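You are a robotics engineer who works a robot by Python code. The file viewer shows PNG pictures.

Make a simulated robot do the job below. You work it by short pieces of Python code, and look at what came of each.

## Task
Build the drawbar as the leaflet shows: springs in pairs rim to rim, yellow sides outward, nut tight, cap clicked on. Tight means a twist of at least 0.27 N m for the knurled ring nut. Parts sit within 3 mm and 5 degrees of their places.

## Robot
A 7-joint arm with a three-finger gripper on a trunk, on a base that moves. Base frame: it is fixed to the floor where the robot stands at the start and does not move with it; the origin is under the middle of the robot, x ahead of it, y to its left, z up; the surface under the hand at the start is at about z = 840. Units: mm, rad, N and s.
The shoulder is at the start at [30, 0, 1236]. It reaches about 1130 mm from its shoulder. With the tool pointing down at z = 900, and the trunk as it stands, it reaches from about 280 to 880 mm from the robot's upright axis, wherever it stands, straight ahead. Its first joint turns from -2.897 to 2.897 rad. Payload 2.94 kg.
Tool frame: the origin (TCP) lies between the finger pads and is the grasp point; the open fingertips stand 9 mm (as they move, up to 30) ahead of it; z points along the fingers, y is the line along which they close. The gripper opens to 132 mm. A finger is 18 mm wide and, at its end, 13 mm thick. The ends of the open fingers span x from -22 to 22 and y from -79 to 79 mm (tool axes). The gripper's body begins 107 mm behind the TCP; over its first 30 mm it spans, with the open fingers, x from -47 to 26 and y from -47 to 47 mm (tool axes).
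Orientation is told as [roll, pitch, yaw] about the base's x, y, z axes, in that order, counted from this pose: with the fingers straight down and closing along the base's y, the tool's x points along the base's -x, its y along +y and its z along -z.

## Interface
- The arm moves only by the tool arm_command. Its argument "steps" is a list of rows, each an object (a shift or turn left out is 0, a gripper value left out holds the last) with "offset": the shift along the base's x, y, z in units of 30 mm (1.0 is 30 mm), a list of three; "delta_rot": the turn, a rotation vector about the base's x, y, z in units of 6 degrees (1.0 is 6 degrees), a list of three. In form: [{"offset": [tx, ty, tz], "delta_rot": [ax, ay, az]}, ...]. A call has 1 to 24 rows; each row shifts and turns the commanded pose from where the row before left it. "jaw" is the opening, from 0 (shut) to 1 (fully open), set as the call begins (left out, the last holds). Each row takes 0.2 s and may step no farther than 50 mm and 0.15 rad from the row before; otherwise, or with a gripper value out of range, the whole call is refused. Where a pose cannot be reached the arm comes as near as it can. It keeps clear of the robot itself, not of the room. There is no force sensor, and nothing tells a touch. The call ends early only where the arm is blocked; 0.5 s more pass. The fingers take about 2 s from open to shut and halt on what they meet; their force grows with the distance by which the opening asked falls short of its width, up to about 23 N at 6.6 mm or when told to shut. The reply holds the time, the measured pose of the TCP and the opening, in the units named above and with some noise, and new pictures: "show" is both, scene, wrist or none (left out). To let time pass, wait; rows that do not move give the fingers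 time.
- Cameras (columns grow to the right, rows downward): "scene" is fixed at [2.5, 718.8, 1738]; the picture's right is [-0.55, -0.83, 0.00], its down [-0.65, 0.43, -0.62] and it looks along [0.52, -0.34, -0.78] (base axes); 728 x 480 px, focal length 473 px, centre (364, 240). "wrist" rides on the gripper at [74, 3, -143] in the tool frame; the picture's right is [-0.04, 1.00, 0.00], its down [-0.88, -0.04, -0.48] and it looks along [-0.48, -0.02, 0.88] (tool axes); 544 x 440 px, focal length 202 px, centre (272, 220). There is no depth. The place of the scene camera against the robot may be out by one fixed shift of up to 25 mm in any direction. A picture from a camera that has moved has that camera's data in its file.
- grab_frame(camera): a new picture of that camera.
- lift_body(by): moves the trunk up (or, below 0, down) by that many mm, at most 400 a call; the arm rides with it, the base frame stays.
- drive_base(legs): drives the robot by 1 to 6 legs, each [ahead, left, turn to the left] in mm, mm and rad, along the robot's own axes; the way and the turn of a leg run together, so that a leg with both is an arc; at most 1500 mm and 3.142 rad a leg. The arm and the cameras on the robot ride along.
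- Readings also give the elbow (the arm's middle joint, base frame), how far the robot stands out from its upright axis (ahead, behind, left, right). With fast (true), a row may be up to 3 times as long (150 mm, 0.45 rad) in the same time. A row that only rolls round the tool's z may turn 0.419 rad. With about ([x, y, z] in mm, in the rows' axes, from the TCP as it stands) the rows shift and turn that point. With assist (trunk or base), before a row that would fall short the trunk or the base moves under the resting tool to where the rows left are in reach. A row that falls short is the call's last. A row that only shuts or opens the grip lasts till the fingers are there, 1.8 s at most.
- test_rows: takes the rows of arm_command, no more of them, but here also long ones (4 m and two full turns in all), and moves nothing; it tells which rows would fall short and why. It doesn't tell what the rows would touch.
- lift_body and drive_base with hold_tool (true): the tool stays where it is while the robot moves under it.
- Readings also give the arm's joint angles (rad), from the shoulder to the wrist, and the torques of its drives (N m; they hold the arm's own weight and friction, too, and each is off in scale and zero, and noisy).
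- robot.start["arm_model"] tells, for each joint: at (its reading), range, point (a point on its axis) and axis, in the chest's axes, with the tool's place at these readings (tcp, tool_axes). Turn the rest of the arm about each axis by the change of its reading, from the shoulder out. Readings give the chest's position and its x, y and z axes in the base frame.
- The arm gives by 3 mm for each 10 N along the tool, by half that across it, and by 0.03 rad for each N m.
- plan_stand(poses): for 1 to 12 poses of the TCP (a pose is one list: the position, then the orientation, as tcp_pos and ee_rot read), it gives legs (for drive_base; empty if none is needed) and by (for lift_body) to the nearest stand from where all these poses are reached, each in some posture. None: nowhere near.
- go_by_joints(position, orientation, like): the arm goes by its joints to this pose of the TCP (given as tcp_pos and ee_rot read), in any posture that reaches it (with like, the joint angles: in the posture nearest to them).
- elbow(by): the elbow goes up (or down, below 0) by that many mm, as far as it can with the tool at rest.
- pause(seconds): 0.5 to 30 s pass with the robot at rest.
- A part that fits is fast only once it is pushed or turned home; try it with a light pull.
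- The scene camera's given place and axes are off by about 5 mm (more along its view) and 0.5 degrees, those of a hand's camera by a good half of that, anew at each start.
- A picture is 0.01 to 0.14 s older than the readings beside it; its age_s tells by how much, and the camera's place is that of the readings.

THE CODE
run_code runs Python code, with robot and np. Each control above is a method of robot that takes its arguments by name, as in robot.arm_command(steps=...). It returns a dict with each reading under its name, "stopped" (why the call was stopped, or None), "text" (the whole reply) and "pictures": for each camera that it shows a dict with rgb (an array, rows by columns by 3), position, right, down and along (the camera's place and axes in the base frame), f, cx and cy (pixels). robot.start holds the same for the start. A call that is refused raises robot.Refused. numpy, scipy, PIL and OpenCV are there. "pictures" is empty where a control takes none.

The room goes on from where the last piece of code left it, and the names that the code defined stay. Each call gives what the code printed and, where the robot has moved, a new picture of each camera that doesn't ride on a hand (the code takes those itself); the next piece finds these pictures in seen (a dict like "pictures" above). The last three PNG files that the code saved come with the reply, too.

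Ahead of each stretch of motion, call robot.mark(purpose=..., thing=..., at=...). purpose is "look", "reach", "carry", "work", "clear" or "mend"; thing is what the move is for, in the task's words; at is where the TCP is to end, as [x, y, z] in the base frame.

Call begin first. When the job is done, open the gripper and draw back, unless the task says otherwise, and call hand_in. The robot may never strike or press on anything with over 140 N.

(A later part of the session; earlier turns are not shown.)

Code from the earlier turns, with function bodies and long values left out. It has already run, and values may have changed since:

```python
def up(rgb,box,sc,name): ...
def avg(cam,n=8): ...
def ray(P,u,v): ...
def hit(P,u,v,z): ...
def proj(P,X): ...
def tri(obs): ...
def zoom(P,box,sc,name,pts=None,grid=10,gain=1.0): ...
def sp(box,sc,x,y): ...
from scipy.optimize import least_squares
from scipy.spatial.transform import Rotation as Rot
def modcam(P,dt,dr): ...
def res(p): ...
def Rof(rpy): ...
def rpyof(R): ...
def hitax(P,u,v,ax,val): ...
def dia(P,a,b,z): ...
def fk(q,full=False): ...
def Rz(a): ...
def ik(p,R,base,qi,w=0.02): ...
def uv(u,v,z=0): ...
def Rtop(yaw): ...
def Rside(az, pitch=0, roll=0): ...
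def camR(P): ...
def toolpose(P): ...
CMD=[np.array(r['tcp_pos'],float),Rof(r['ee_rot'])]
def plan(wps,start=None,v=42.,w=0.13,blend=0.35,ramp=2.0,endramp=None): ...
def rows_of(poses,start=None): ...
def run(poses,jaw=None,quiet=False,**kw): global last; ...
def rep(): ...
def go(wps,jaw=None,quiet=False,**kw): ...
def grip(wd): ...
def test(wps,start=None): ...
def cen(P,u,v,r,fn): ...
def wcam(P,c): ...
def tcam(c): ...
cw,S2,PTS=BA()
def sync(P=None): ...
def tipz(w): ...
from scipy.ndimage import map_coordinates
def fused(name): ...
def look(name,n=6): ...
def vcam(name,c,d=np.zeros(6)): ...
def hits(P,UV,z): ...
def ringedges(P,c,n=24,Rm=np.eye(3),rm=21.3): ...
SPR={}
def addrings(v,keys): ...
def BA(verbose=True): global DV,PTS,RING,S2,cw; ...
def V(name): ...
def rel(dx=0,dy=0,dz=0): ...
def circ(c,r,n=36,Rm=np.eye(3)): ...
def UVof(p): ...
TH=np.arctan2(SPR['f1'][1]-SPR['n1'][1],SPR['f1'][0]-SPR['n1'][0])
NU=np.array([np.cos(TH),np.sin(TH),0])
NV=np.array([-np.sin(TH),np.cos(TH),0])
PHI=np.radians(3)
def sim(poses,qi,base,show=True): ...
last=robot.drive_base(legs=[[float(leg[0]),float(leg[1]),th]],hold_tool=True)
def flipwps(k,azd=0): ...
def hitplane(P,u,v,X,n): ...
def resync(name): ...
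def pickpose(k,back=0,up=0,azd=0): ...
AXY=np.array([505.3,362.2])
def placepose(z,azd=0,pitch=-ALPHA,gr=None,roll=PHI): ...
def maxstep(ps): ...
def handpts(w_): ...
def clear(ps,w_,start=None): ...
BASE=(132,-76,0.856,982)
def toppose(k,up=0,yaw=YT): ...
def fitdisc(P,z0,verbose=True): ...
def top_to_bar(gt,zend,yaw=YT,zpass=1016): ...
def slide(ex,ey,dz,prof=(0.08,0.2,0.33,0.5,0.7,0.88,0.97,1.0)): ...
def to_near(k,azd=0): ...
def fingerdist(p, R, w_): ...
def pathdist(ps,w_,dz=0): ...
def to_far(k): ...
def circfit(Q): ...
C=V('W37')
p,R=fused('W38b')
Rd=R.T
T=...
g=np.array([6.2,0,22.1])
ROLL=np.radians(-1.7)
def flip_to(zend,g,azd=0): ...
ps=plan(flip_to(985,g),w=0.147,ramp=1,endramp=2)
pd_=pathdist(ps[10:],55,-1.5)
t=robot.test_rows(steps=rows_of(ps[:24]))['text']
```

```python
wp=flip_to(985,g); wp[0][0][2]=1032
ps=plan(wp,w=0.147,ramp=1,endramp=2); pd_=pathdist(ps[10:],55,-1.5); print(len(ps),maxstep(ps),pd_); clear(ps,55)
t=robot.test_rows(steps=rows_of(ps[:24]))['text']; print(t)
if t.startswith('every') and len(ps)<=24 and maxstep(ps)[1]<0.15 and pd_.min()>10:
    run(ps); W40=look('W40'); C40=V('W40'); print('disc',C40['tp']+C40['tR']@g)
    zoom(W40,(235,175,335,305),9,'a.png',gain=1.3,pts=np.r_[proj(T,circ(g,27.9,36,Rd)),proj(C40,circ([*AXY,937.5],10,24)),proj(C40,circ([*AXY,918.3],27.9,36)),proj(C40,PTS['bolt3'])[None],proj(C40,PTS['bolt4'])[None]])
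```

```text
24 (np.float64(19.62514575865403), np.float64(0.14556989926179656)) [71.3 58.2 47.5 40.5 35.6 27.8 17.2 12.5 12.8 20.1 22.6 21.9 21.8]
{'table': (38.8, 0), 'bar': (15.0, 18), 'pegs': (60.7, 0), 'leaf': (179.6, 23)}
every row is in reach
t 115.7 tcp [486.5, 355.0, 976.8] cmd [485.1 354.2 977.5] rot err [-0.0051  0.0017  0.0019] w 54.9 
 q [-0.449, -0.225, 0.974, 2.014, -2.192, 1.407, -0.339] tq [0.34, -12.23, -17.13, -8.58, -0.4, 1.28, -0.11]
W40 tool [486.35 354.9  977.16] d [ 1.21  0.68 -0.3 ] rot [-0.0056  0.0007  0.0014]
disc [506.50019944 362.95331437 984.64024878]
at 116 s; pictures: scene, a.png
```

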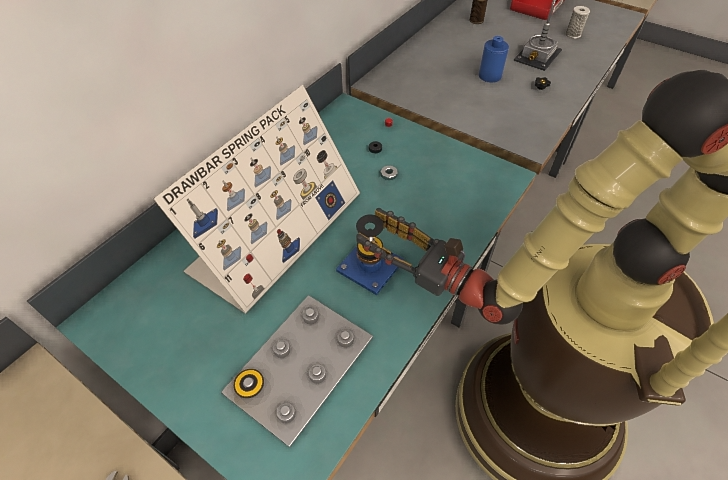

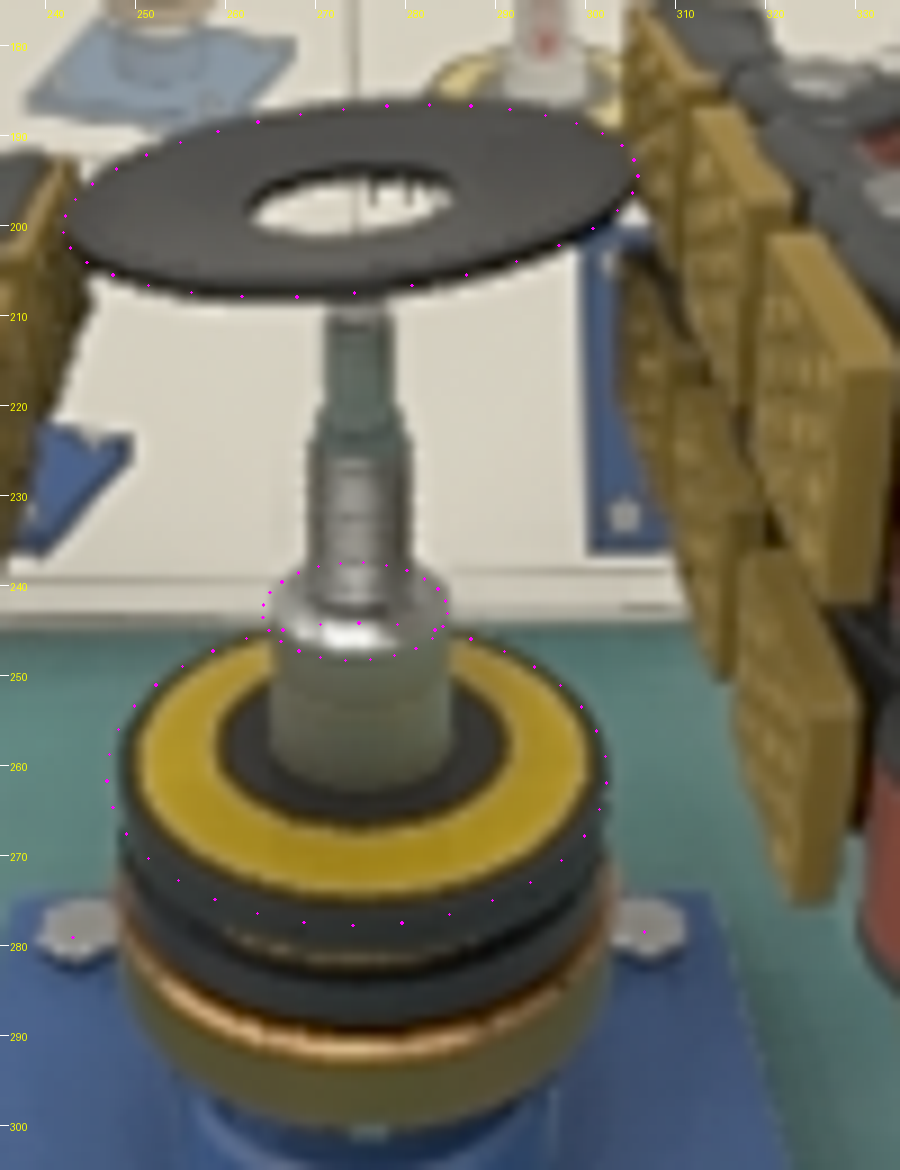

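```python
dpos=C40['tp']+C40['tR']@g; e=AXY-dpos[:2]-0.7*NV[:2]+0.2*NU[:2]
go([(rel(e[0],e[1],-10),None),(rel(e[0],e[1],948-dpos[2]),None)],v=14,ramp=1,endramp=2)
W41=look('W41'); C41=V('W41'); print('disc',C41['tp']+C41['tR']@g)
zoom(W41,(235,155,325,255),11,'a.png',gain=1.4,pts=np.r_[proj(T,circ(g,27.9,36,Rd)),proj(C41,circ([*AXY,971.2],3.5,12)),proj(C41,circ([*AXY,937.5],10,24)),proj(C41,circ([*AXY,918.3],27.9,36))])
```

```text
t 116.9 tcp [484.6, 354.5, 940.6] cmd [484.4 352.9 940.8] rot err [-0.0052 -0.0023  0.0009] w 54.9 
 q [-0.449, -0.154, 1.035, 1.969, -2.201, 1.461, -0.267] tq [0.41, -12.44, -19.05, -6.41, -0.36, 1.43, -0.07]
W41 tool [485.13 354.03 939.07] d [ 0.75  1.15 -1.75] rot [-0.0056 -0.0017  0.0007]
disc [505.27338404 362.069626   946.59868571]
at 117 s; pictures: scene, a.png
```

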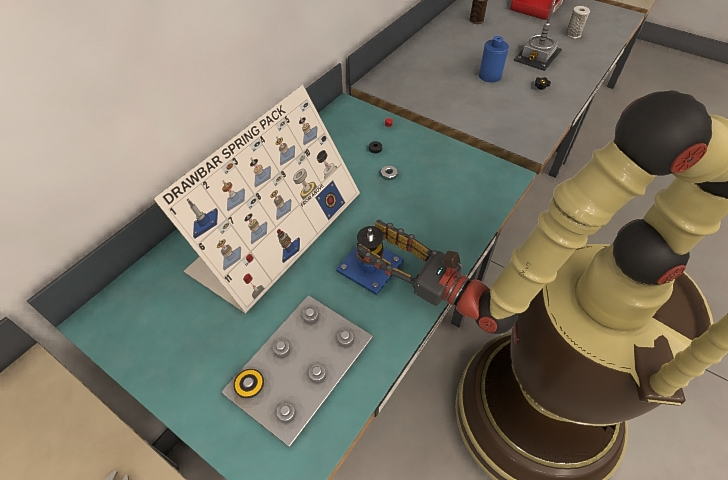

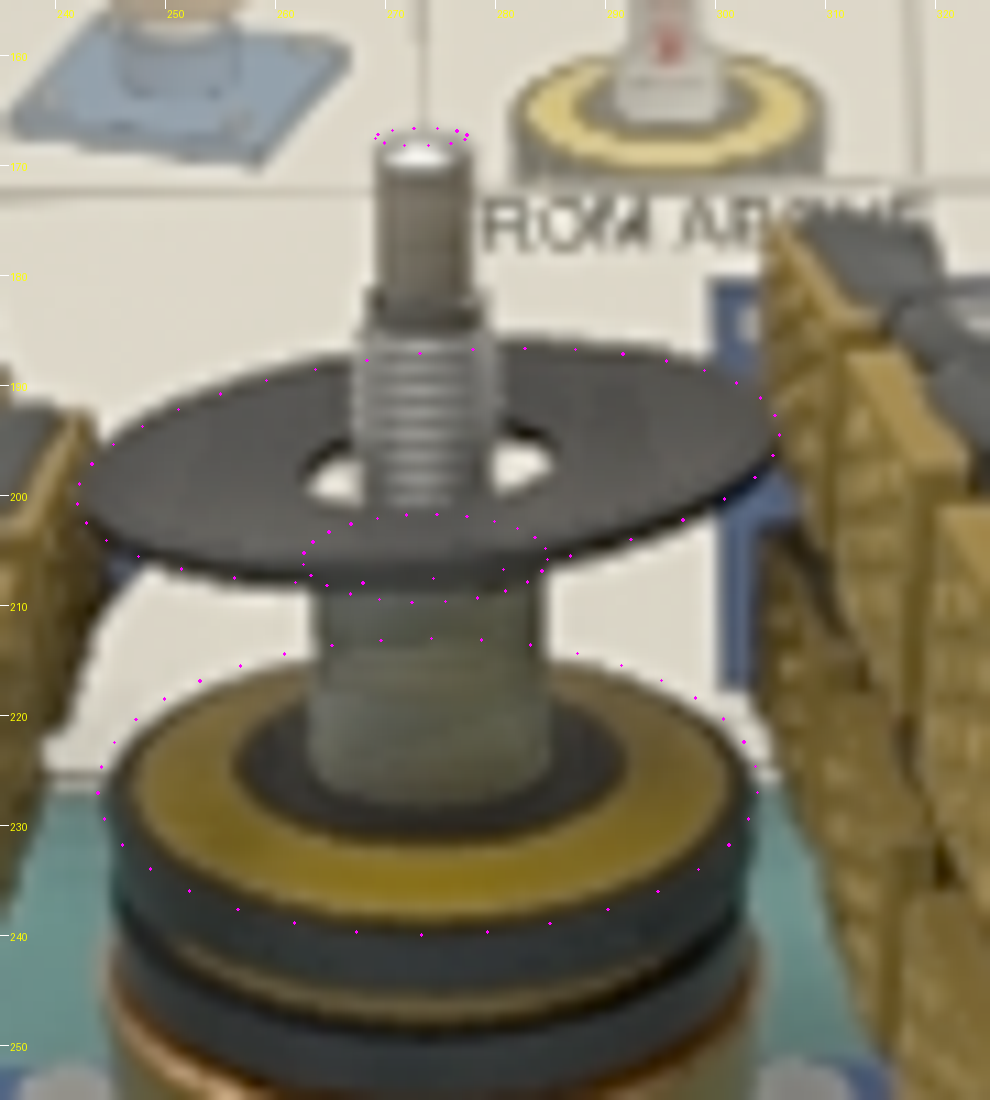

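```python
go([(rel(0,0,-13.5),None)],v=4,ramp=0.5,endramp=1)
W42=look('W42'); C42=V('W42'); print('disc',C42['tp']+C42['tR']@g)
zoom(W42,(235,140,325,255),10,'a.png',gain=1.4,pts=np.r_[proj(T,circ(g,27.9,36,Rd)),proj(C42,circ([*AXY,971.2],3.5,12)),proj(C42,circ([*AXY,937.5],10,24))])
```

```text
t 118.1 tcp [485.8, 354.7, 927.4] cmd [484.4 352.9 927.3] rot err [-0.0033 -0.0026  0.005 ] w 54.9 
 q [-0.447, -0.131, 1.056, 1.953, -2.206, 1.478, -0.241] tq [1.51, -10.75, -16.65, -3.79, 0.46, 1.47, -0.08]
W42 tool [485.34 354.32 927.31] d [ 0.96  1.43 -0.02] rot [-0.0032 -0.0031  0.0049]
disc [505.4394894  362.42195046 934.87906597]
at 118 s; pictures: scene, a.png
```

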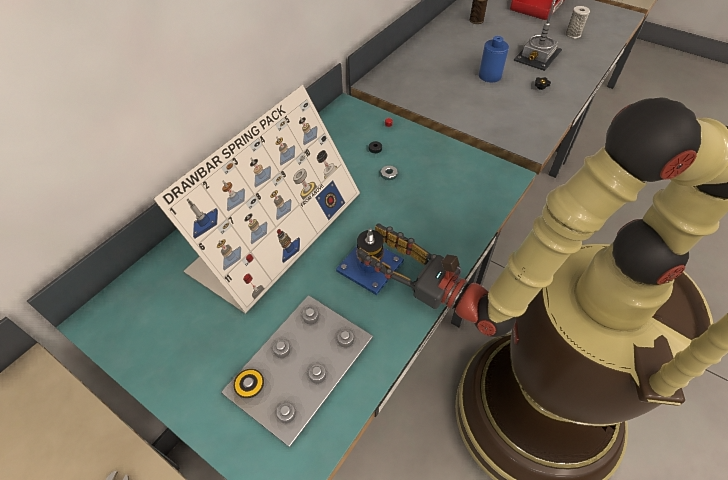

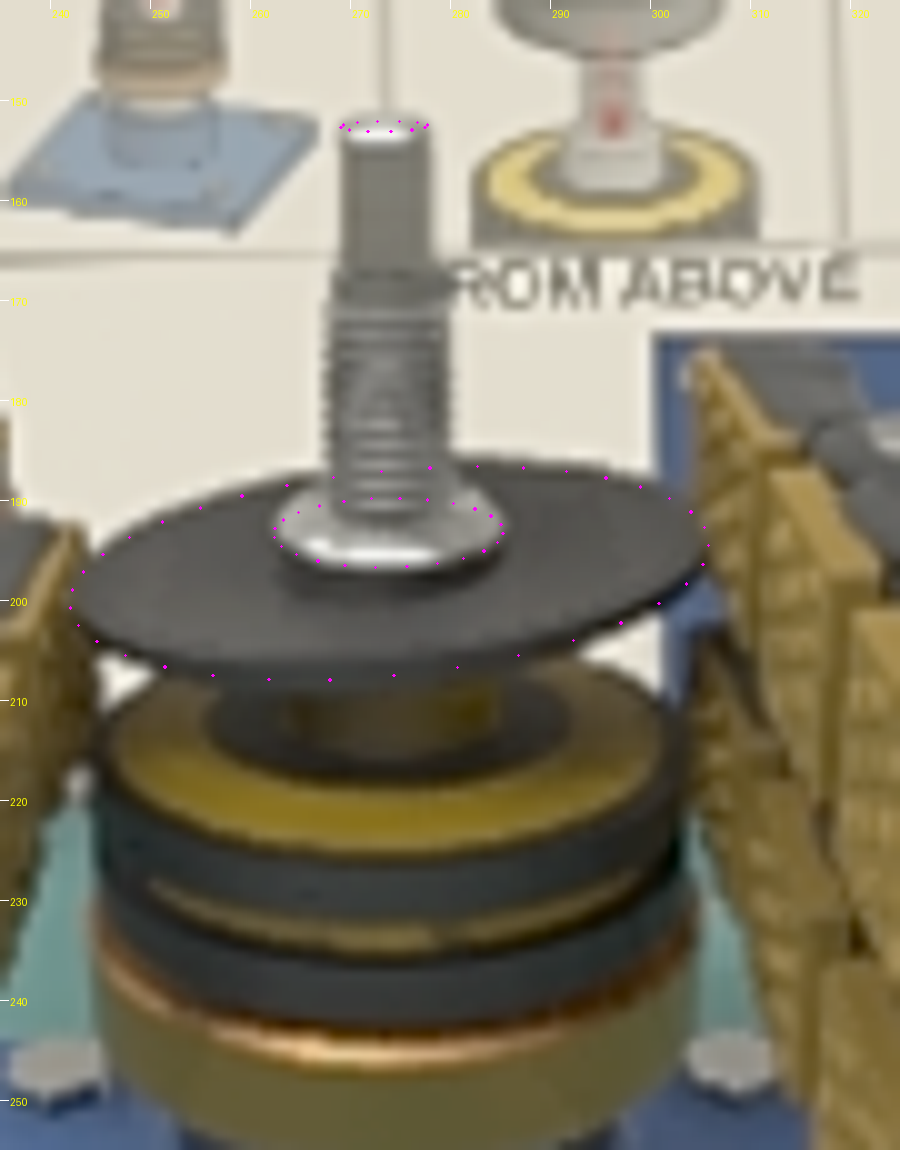

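```python
robot.mark(purpose='clear',thing='spring',at=[float(x) for x in rel(0,0,90)-25*NU])
grip(72); STACK=926
W43=look('W43'); C43=V('W43')
zoom(W43,(225,140,335,265),9,'a.png',gain=1.6,pts=np.r_[proj(C43,circ([*AXY,971.2],3.5,12)),proj(C43,circ([*AXY,924.5],27.9,36))])
a=(rel(0,0,88)-32*NU,None); b=toppose('f3',28)
m=toppose('f3',75)[0]-35*NU-50*NV
Rm=Rot.from_rotvec(Rot.from_matrix(b[1]@CMD[1].T).as_rotvec()*0.88).as_matrix()@CMD[1]
ps=plan([a,(m,Rm),b],w=0.145,ramp=1.5); print(len(ps),maxstep(ps)); clear(ps[1:],72,start=list(ps[0])); print(pathdist(ps[:12],72))
Qs=sim(ps,last['joint angles'],BASE)
print(robot.test_rows(steps=rows_of(ps[:24]))['text'])
```

```text
t 119.1 tcp [483.5, 352.1, 925.0] cmd [484.4 352.9 927.3] rot err [-0.0042 -0.0004  0.004 ] w 71.7 
 q [-0.449, -0.117, 1.047, 1.962, -2.208, 1.484, -0.234] tq [-0.01, -12.21, -18.65, -6.65, -0.18, 1.38, -0.12]
W43 tool [484.29 352.05 925.23] d [-0.09 -0.83 -2.1 ] rot [-0.0055 -0.0014  0.0037]
23 (np.float64(36.77511032942908), np.float64(0.1464598269051485))
{'table': (47.9, 21), 'bar': (13.6, 0), 'pegs': (19.6, 21), 'leaf': (119.6, 21)}
[ 28.7  30.5  36.3  27.8  27.5  31.   40.2  51.9  64.5  81.3 100.2]
23 rows; end [-0.4   0.85  0.59  0.07 -0.    1.63  0.31] 
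 min [-0.67 -0.02  0.59  0.07 -2.19  1.44 -0.29] 
 max [-0.4   0.85  0.6   2.26 -0.    1.69  0.31] 
 maxstep [0.05 0.12 0.   0.13 0.16 0.05 0.09] err 0.0
every row is in reach
at 119 s; pictures: scene, a.png
```

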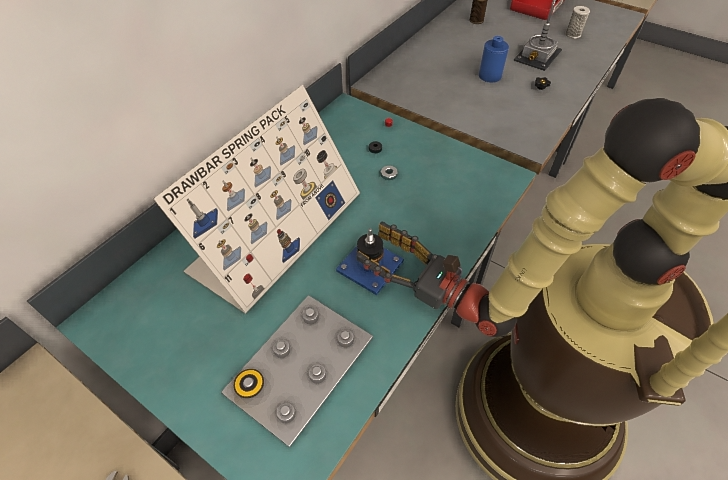

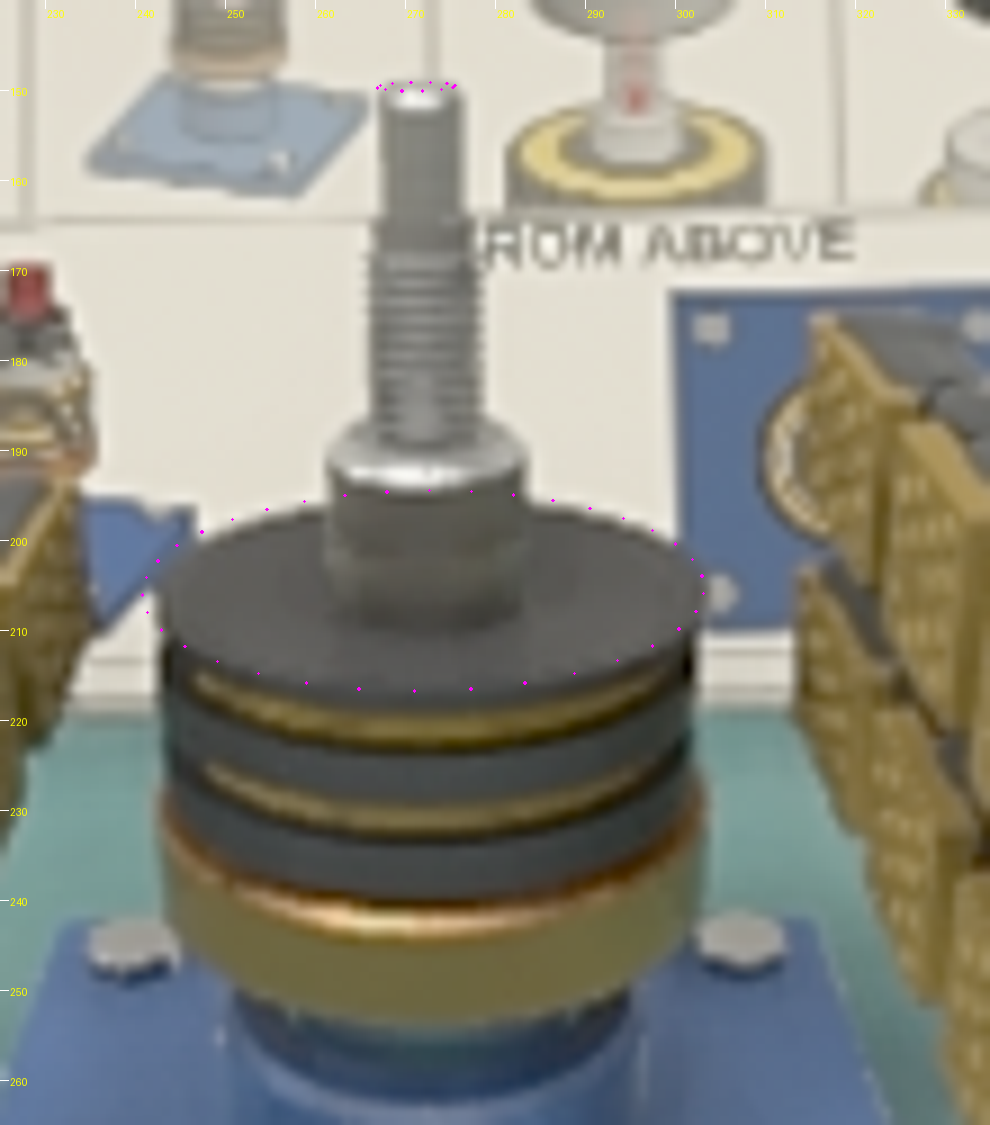

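```python
robot.mark(purpose='reach',thing='spring',at=[float(x) for x in toppose('f3')[0]])
run(ps); W44=look('W44'); C44=V('W44')
o,i=ringedges(C44,SPR['f3'],n=36)
c,rr=circfit(hits(C44,o,RING[0])[0]); print(c,rr,SPR['f3'],len(o))
zoom(W44,(150,60,450,300),3.5,'a.png',grid=50,pts=proj(C44,circ(SPR['f3'],27.9,24)))
if np.linalg.norm(c-SPR['f3'][:2])<1.5:
    SPR['f3'][:2]=(SPR['f3'][:2]+c)/2
    CMD[0]=CMD[0]+0.6*(C44['tp']-CMD[0]); CMD[1]=Rot.from_rotvec(0.5*Rot.from_matrix(C44['tR']@CMD[1].T).as_rotvec()).as_matrix()@CMD[1]
    go([toppose('f3',10),toppose('f3',0)],v=14,ramp=1,endramp=2)
    p,R=np.array(last['tcp_pos']),None
    if abs(p[2]-888.2)<2:
        grip(46)
        W45=look('W45'); C45=V('W45'); gz=C45['tp'][2]-RING[0]; fd=fitdisc(W45,gz)
        zoom(W45,(225,150,325,250),8,'b.png',gain=1.3,pts=proj(T,circ(fd[:3],25.2,24)))
```

```text
t 124.3 tcp [402.5, 709.1, 916.8] cmd [400.  707.5 916.2] rot err [-0.0037 -0.0035  0.003 ] w 71.7 
 q [-0.398, 0.826, 0.302, 0.536, -0.002, 1.471, 0.3] tq [0.24, -32.52, -26.16, -15.54, 0.34, -0.29, 0.08]
W44 tool [402.97 709.56 916.16] d [ 2.93  2.11 -0.04] rot [-0.003  -0.0045  0.0034]
[400.97647741 707.47297179] 25.253148938406586 [400.04306294 707.45215975 864.91389061] 36
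t 126.2 tcp [399.7, 707.5, 888.9] cmd [400.5 707.5 888.2] rot err [-0.0029 -0.0041  0.003 ] w 71.7 
 q [-0.4, 0.806, 0.346, 0.574, -0.002, 1.408, 0.302] tq [0.37, -31.75, -26.26, -15.26, 0.25, -0.23, -0.05]
t 127.1 tcp [399.5, 707.2, 889.1] cmd [400.5 707.5 888.2] rot err [-0.0037 -0.0035  0.003 ] w 54.8 
 q [-0.4, 0.806, 0.346, 0.574, -0.003, 1.41, 0.304] tq [0.4, -31.17, -26.64, -15.83, 0.29, -0.25, 0.04]
W45 tool [399.23 707.92 888.85] d [-1.28  0.46  0.65] rot [-0.0028 -0.003   0.0029]
disc in tool [-0.26  0.44 23.94] tilt deg [ 0.3 -1. ] radii [25.16 16.56] 45
at 127 s; pictures: scene, a.png, b.png
```

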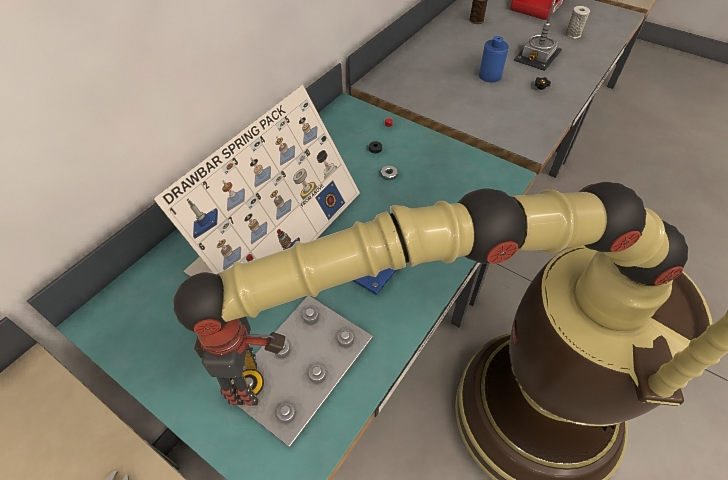

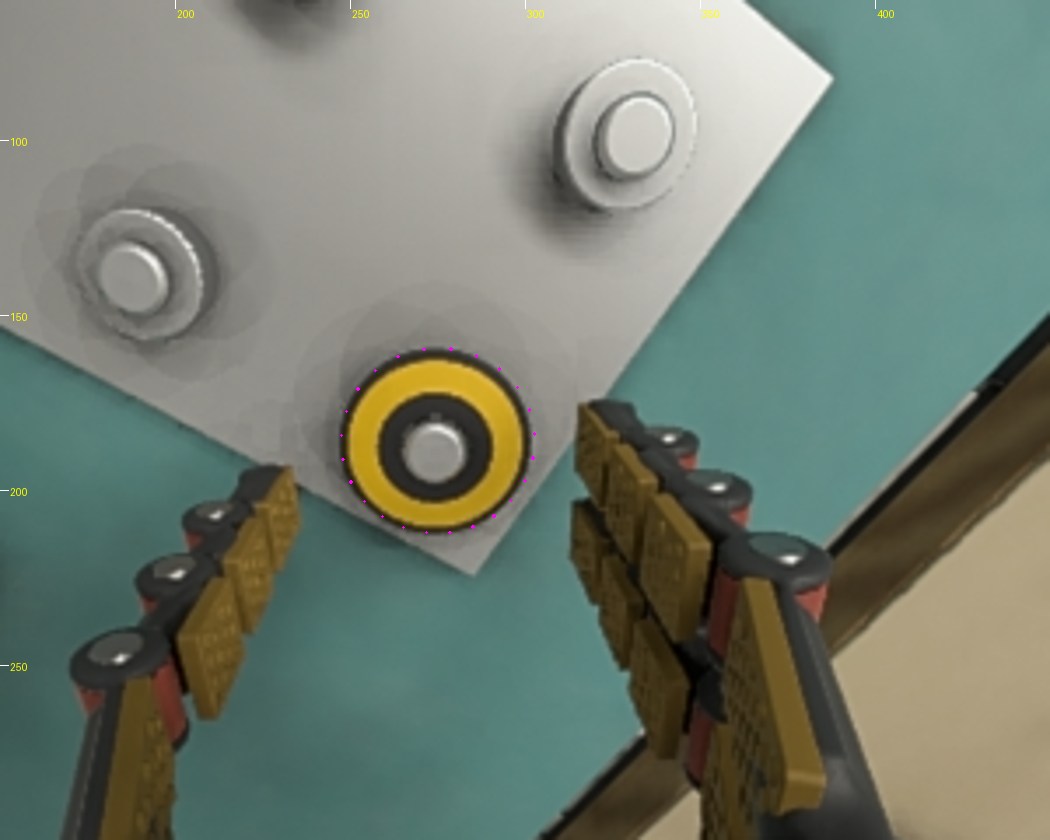

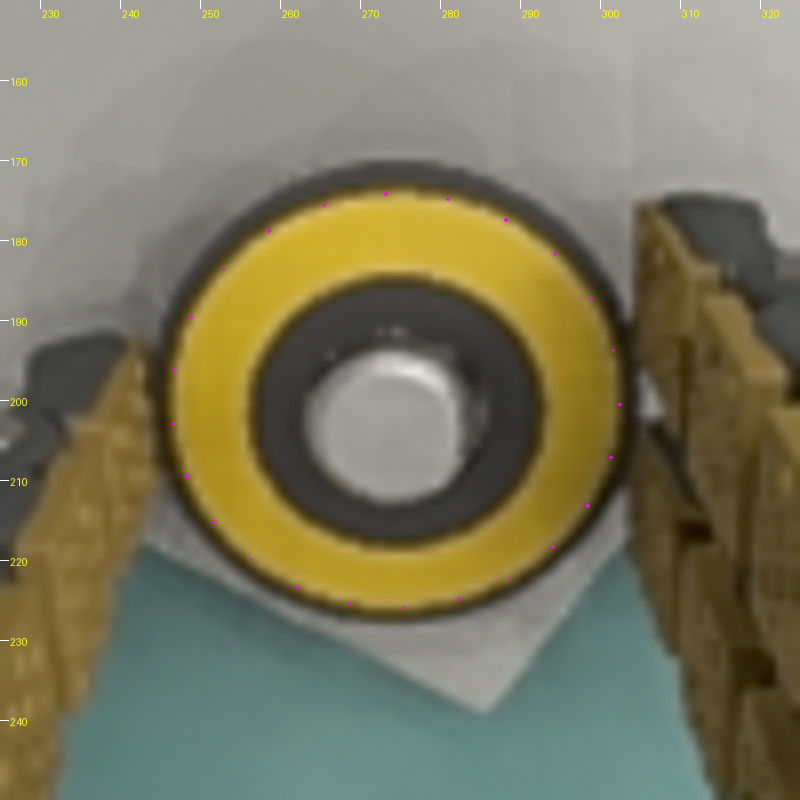

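```python
robot.mark(purpose='carry',thing='spring',at=[505,362,954])
wp=top_to_bar(fd[:3],971); wp[0]=(rel(0,0,28),None); wp[1][0][2]=965
ps=plan(wp,v=30,ramp=3,endramp=4,blend=0.3); pd_=pathdist(ps[-8:],55); print(len(ps),maxstep(ps),pd_)
t=robot.test_rows(steps=rows_of(ps[:24]))['text']; print(t)
if t.startswith('every') and pd_.min()>10:
    run(ps)
    W46=look('W46'); C46=V('W46'); fd=fitdisc(W46,gz)
    zoom(W46,(225,150,325,250),10,'a.png',gain=1.3,pts=np.r_[proj(T,circ(fd[:3],25.2,24)),proj(C46,circ([*AXY,971],3.5,12))])
    print('disc',C46['tp']+C46['tR']@fd[:3])
```

```text
19 (np.float64(30.145816034236155), np.float64(9.428072612633968e-16)) [36.5 21.1 18.6 23.3 21.2 21.2 21.2]
every row is in reach
t 132.1 tcp [503.1, 360.2, 970.3] cmd [505.5 361.7 971. ] rot err [-0.0037 -0.0035  0.003 ] w 54.8 
 q [-0.012, -0.066, 0.663, 1.36, -0.003, 1.182, -0.084] tq [1.07, -16.63, -22.77, -15.26, 0.16, -0.3, 0.05]
W46 tool [503.84 360.63 970.07] d [-1.67 -1.11 -0.93] rot [-0.0036 -0.0033  0.0035]
disc in tool [-0.3   0.52 23.94] tilt deg [-0.1 -0.5] radii [25.27 16.69] 35
disc [503.67071443 361.09398456 946.12722298]
at 132 s; pictures: scene, a.png
```

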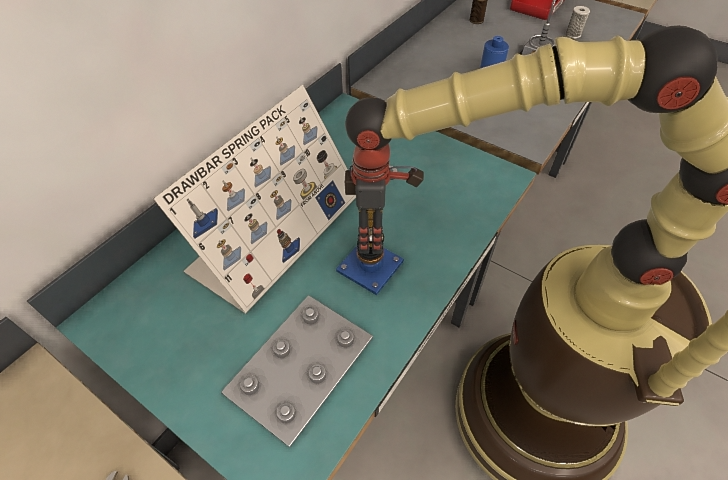

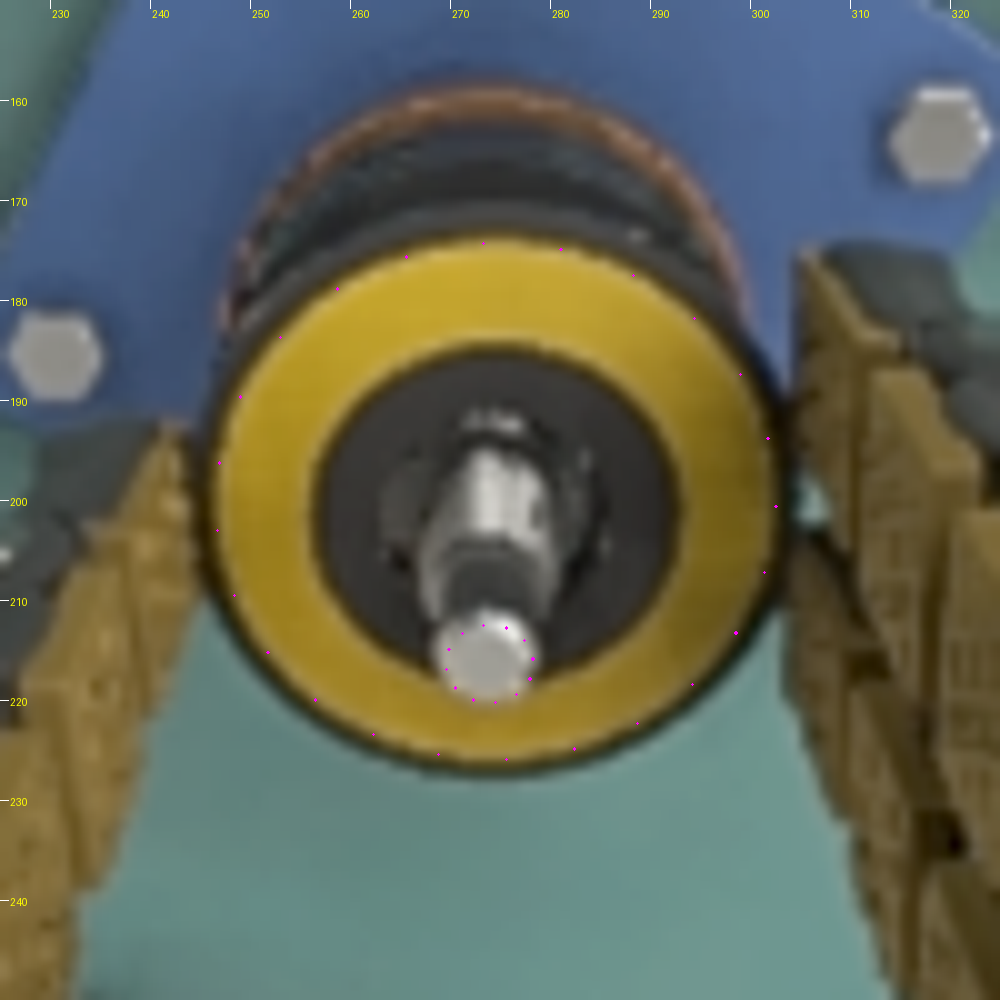

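```python
slide(1.0,0.4,953.8-C46['tp'][2],prof=(0.03,0.15,0.35,0.58,0.82,1.0))
W47=look('W47'); C47=V('W47'); fd2=fitdisc(W47,gz)
zoom(W47,(225,150,325,260),8,'a.png',gain=1.3,pts=np.r_[proj(T,circ(fd[:3],25.2,24)),proj(C47,circ([*AXY,971],3.5,12))])
```

```text
t 133.6 tcp [504.0, 361.8, 954.3] cmd [506.5 362.1 954.7] rot err [ 0.0021 -0.004   0.002 ] w 54.8 
 q [-0.01, -0.063, 0.681, 1.372, -0.002, 1.143, -0.086] tq [0.62, -16.65, -22.1, -12.97, 0.11, 0.49, -0.03]
W47 tool [504.39 361.75 953.78] d [-2.12 -0.38 -0.95] rot [ 0.0013 -0.0045  0.0021]
disc in tool [-0.32  0.57 23.94] tilt deg [-0.4 -0.5] radii [25.33 16.71] 24
at 135 s; pictures: scene, a.png
```

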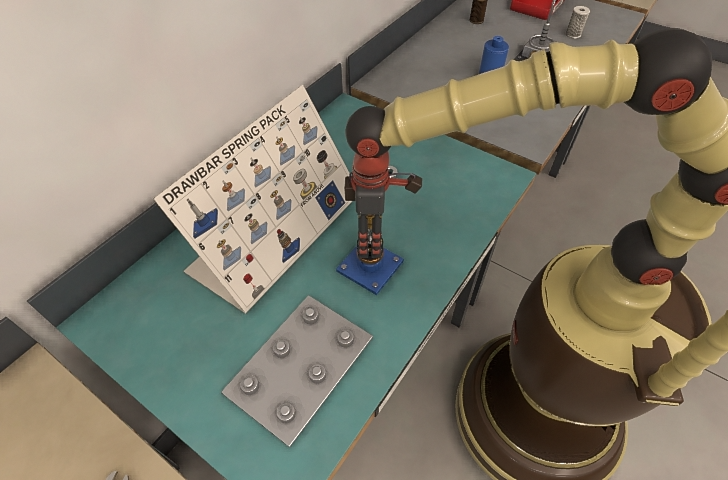

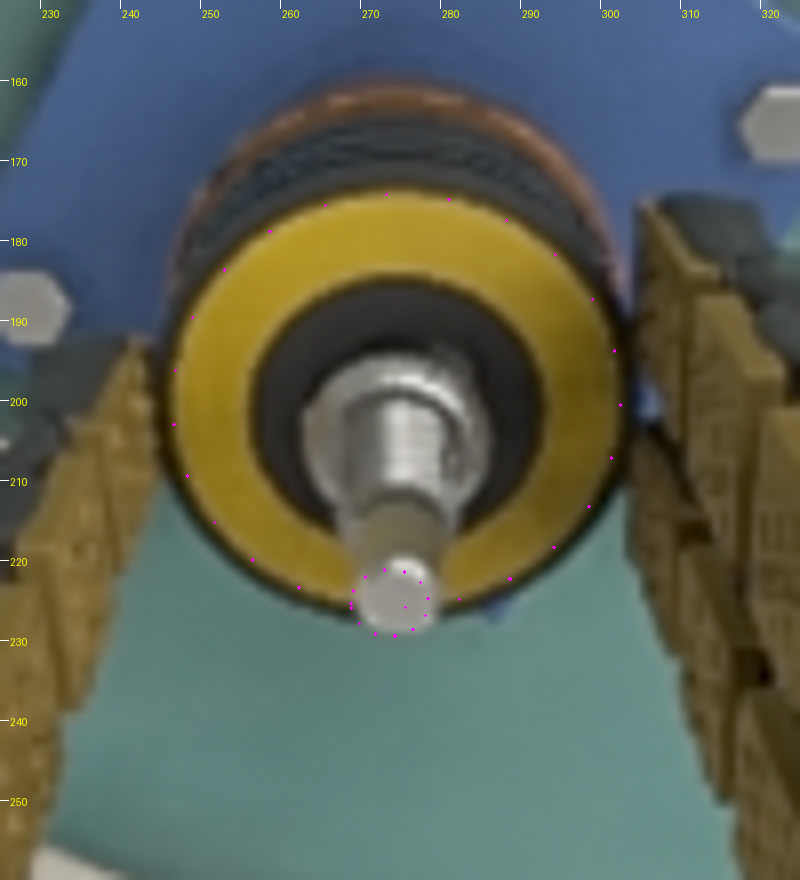

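```python
robot.mark(purpose='clear',thing='spring',at=[505,362,1025])
grip(68); STACK=930
W48=look('W48'); zoom(W48,(225,150,325,260),8,'b.png',gain=1.3)
st=PTS['steel']
ps=plan([(rel(0,0,78),None),(np.array([560,305,1025.]),Rtop(0.8)),(np.array([st[0]-15,st[1]+8,950.]),Rtop(0.42)),(np.array([st[0],st[1],905.]),Rtop(0.4))],v=40,ramp=2,endramp=3)
pd_=pathdist(ps[:8],68); print(len(ps),maxstep(ps),pd_); clear(ps[1:],68,start=list(ps[0]))
t=robot.test_rows(steps=rows_of(ps))['text']; print(t)
if t.startswith('every') and pd_.min()>10:
    robot.mark(purpose='reach',thing='steel ring',at=[float(st[0]),float(st[1]),874])
    run(ps); W49=look('W49'); C49=V('W49')
    zoom(W49,(160,130,360,290),6,'a.png',gain=1.3,pts=np.r_[proj(C49,circ(st,22,24)),proj(C49,circ(PTS['nut'],18,24))])
```

```text
t 135.7 tcp [504.8, 360.5, 952.9] cmd [506.5 362.1 954.7] rot err [ 0.0013 -0.0034  0.002 ] w 68.3 
 q [-0.01, -0.063, 0.681, 1.374, -0.003, 1.143, -0.086] tq [-0.1, -16.2, -23.36, -15.05, 0.19, -0.23, 0.03]
W48 tool [504.9  360.43 952.61] d [-1.61 -1.71 -2.12] rot [-0.0002 -0.0042  0.0033]
14 (np.float64(37.82914309280197), np.float64(0.07175780376779282)) [27.1 27.3 27.5 26.3 31.5 57.3 85.7]
{'table': (36.2, 12), 'bar': (18.9, 0), 'pegs': (130.6, 0), 'leaf': (49.7, 12)}
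every row is in reach
t 139.6 tcp [721.9, 153.7, 904.8] cmd [723.7 153.  905. ] rot err [-0.0037 -0.0016  0.007 ] w 68.3 
 q [0.503, 0.136, 0.646, 1.257, -0.002, 1.1, -0.054] tq [-0.02, -20.43, -23.53, -14.21, 0.09, -0.37, 0.03]
W49 tool [721.84 153.59 904.54] d [-1.88  0.59 -0.46] rot [-0.004  -0.0015  0.0079]
at 140 s; pictures: scene, b.png, a.png
```

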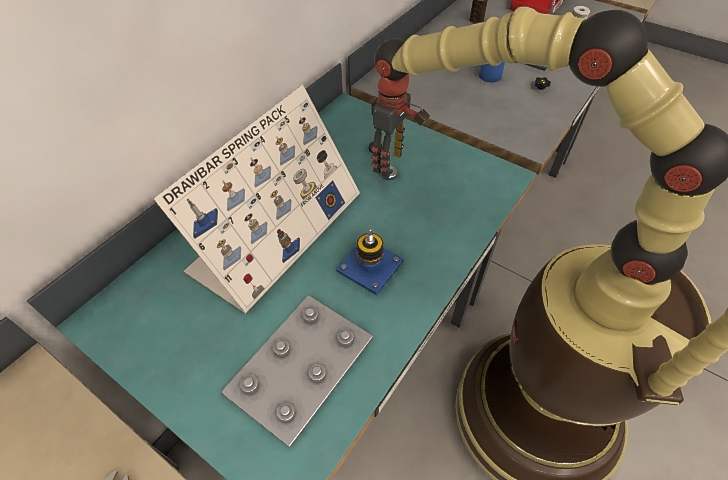

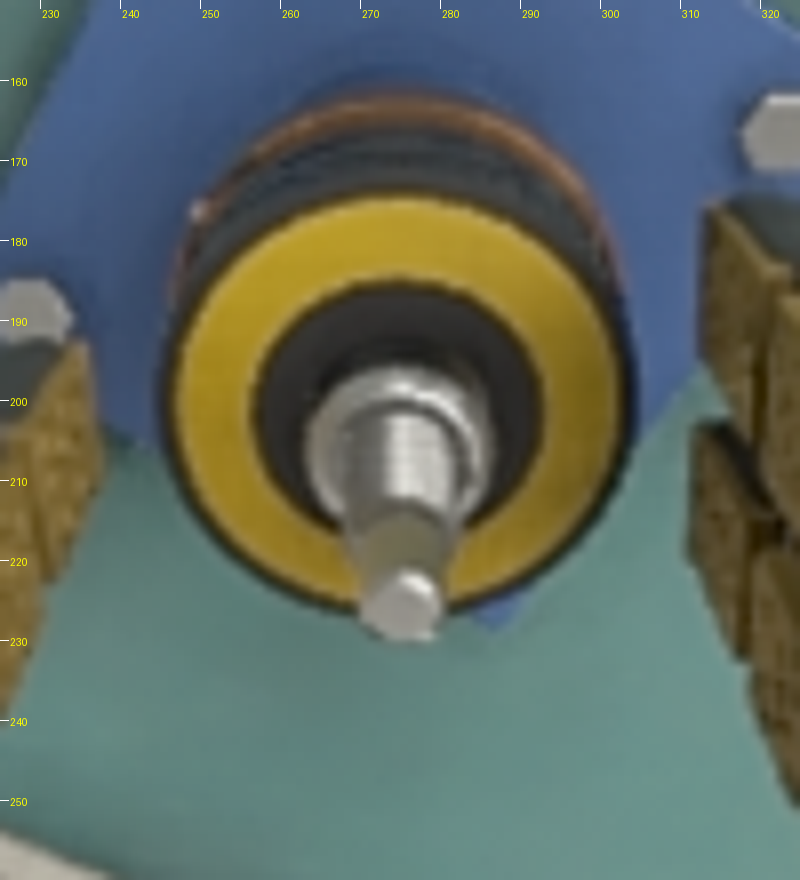

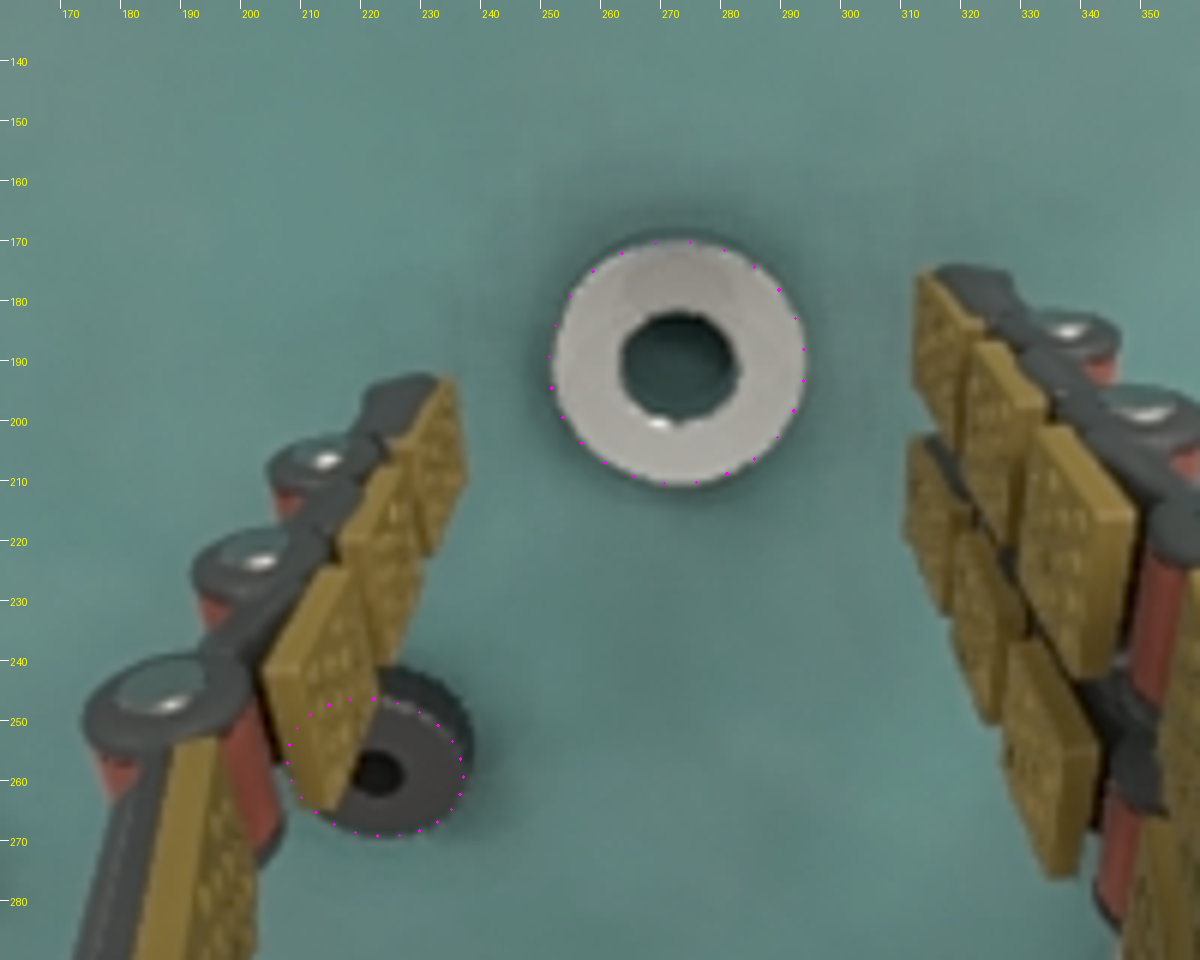

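```python
CMD[0]=CMD[0]+0.7*(C49['tp']-CMD[0]); CMD[1]=Rot.from_rotvec(0.5*Rot.from_matrix(C49['tR']@CMD[1].T).as_rotvec()).as_matrix()@CMD[1]
go([([st[0]+0.1,st[1],885],Rtop(0.4)),([st[0]+0.1,st[1],873.5],None)],v=14,ramp=1,endramp=2,jaw=60)
W50=look('W50'); C50=V('W50')
cu=cen(W50,274,201,32,lambda a:(a[...,0]>120)*(a[...,0]>a[...,1]-8)*(abs(a[...,0]-a[...,2])<25)*1.0); print(cu)
zoom(W50,(215,150,335,260),8,'a.png',gain=1.3,pts=np.r_[proj(C50,circ(st,22,24))])
if abs(cu[0]-274)<3 and abs(cu[1]-201)<3:
    grip(32); W51=look('W51'); zoom(W51,(235,165,315,240),12,'b.png',gain=1.2)
```

```text
t 140.8 tcp [724.5, 152.4, 872.8] cmd [723.8 153.  873.5] rot err [ 0.0045 -0.0003 -0.002 ] w 59.8 
 q [0.508, 0.157, 0.672, 1.265, 0.005, 1.04, -0.052] tq [0.82, -21.16, -23.87, -14.18, 0.15, -0.37, -0.06]
W50 tool [724.6  152.84 872.32] d [ 0.78 -0.17 -1.18] rot [ 0.0034 -0.0007 -0.0014]
(np.float64(271.2269076305221), np.float64(206.71017402945114))
at 141 s; pictures: scene, a.png
```

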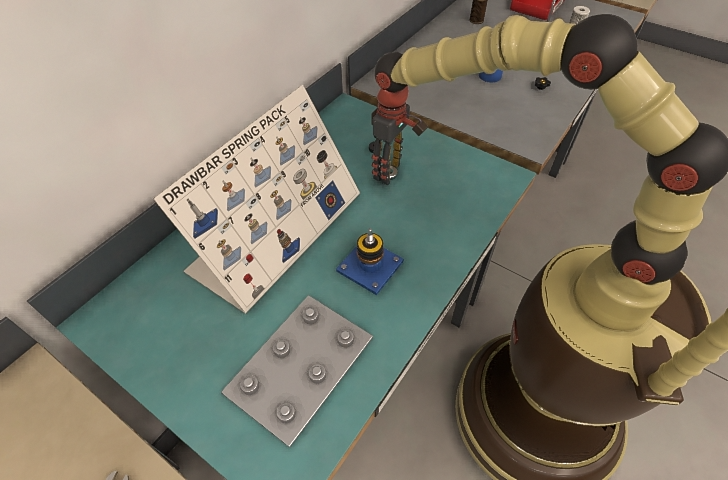

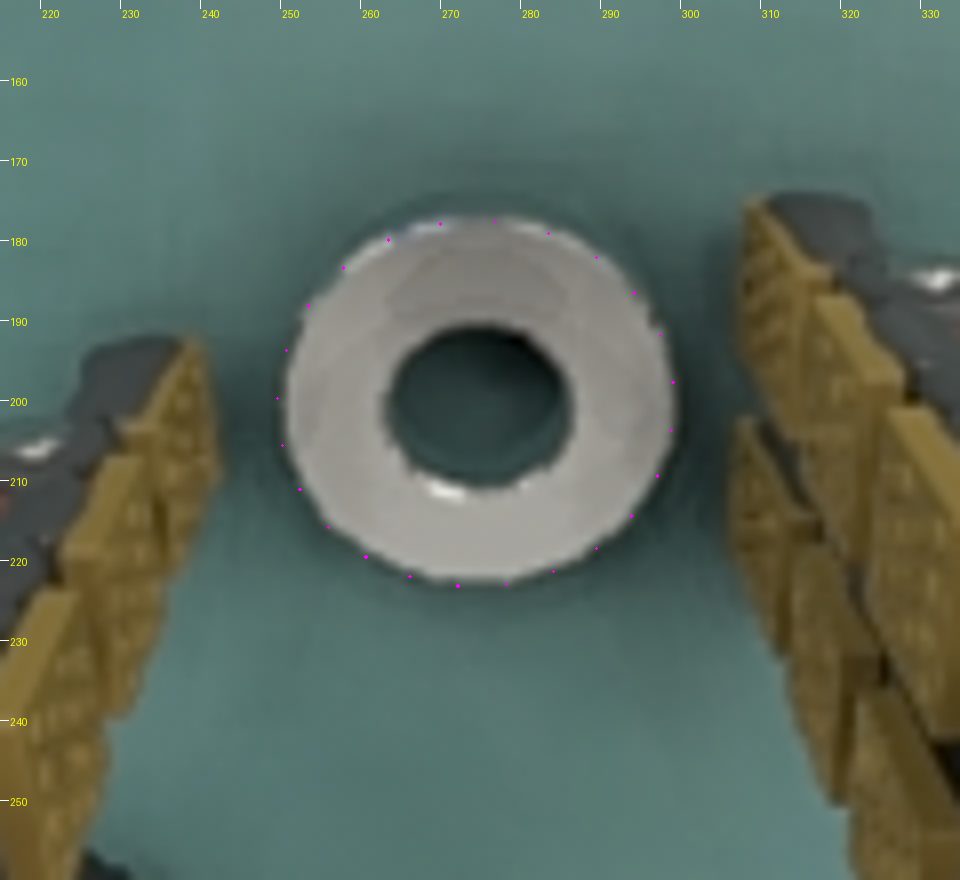

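```python
grip(32); W51=look('W51'); zoom(W51,(235,165,315,240),12,'b.png',gain=1.2)
def edgecirc(P,Tc,c0,r0,sig,dr=2.5,n=48,sign=1):
    img=sig(P['rgb'].astype(float)); pts=[]; rs=np.arange(r0-dr,r0+dr,0.05)
    for a in np.arange(n)*2*np.pi/n:
        X=np.array(c0)+np.outer(rs,[np.cos(a),np.sin(a),0]); q=proj(Tc,X)
        y=map_coordinates(img,[q[:,1]-0.5,q[:,0]-0.5],order=3); gr=-np.gradient(y)*sign; k=np.argmax(gr)
        if 3<k<len(rs)-4: pts.append(X[k])
    pts=np.array(pts); f=least_squares(lambda x:np.linalg.norm(pts[:,:2]-x[:2],axis=1)-x[2],[c0[0],c0[1],r0],loss='cauchy',f_scale=0.2)
    return f.x
gz=fused('W51')[0][2]-851.5
print(gz,edgecirc(W51,T,[0.8,0.3,gz],21.7,lambda a:a[...,0]),edgecirc(W51,T,[0.8,0.3,gz],10.3,lambda a:a[...,0],sign=-1))
```

```text
t 141.9 tcp [724.5, 152.2, 873.1] cmd [723.8 153.  873.5] rot err [ 0.0045 -0.0003 -0.002 ] w 42.7 
 q [0.51, 0.159, 0.67, 1.264, 0.005, 1.044, -0.054] tq [0.53, -20.86, -23.72, -14.04, 0.33, -0.28, -0.05]
W51 tool [724.63 152.64 872.61] d [ 0.81 -0.36 -0.89] rot [ 0.0035  0.0001 -0.0015]
21.114370191556418 [ 1.64832857  0.77340057 21.74656802] [ 1.62558781  0.74462567 10.00253018]
at 142 s; pictures: scene, b.png
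```

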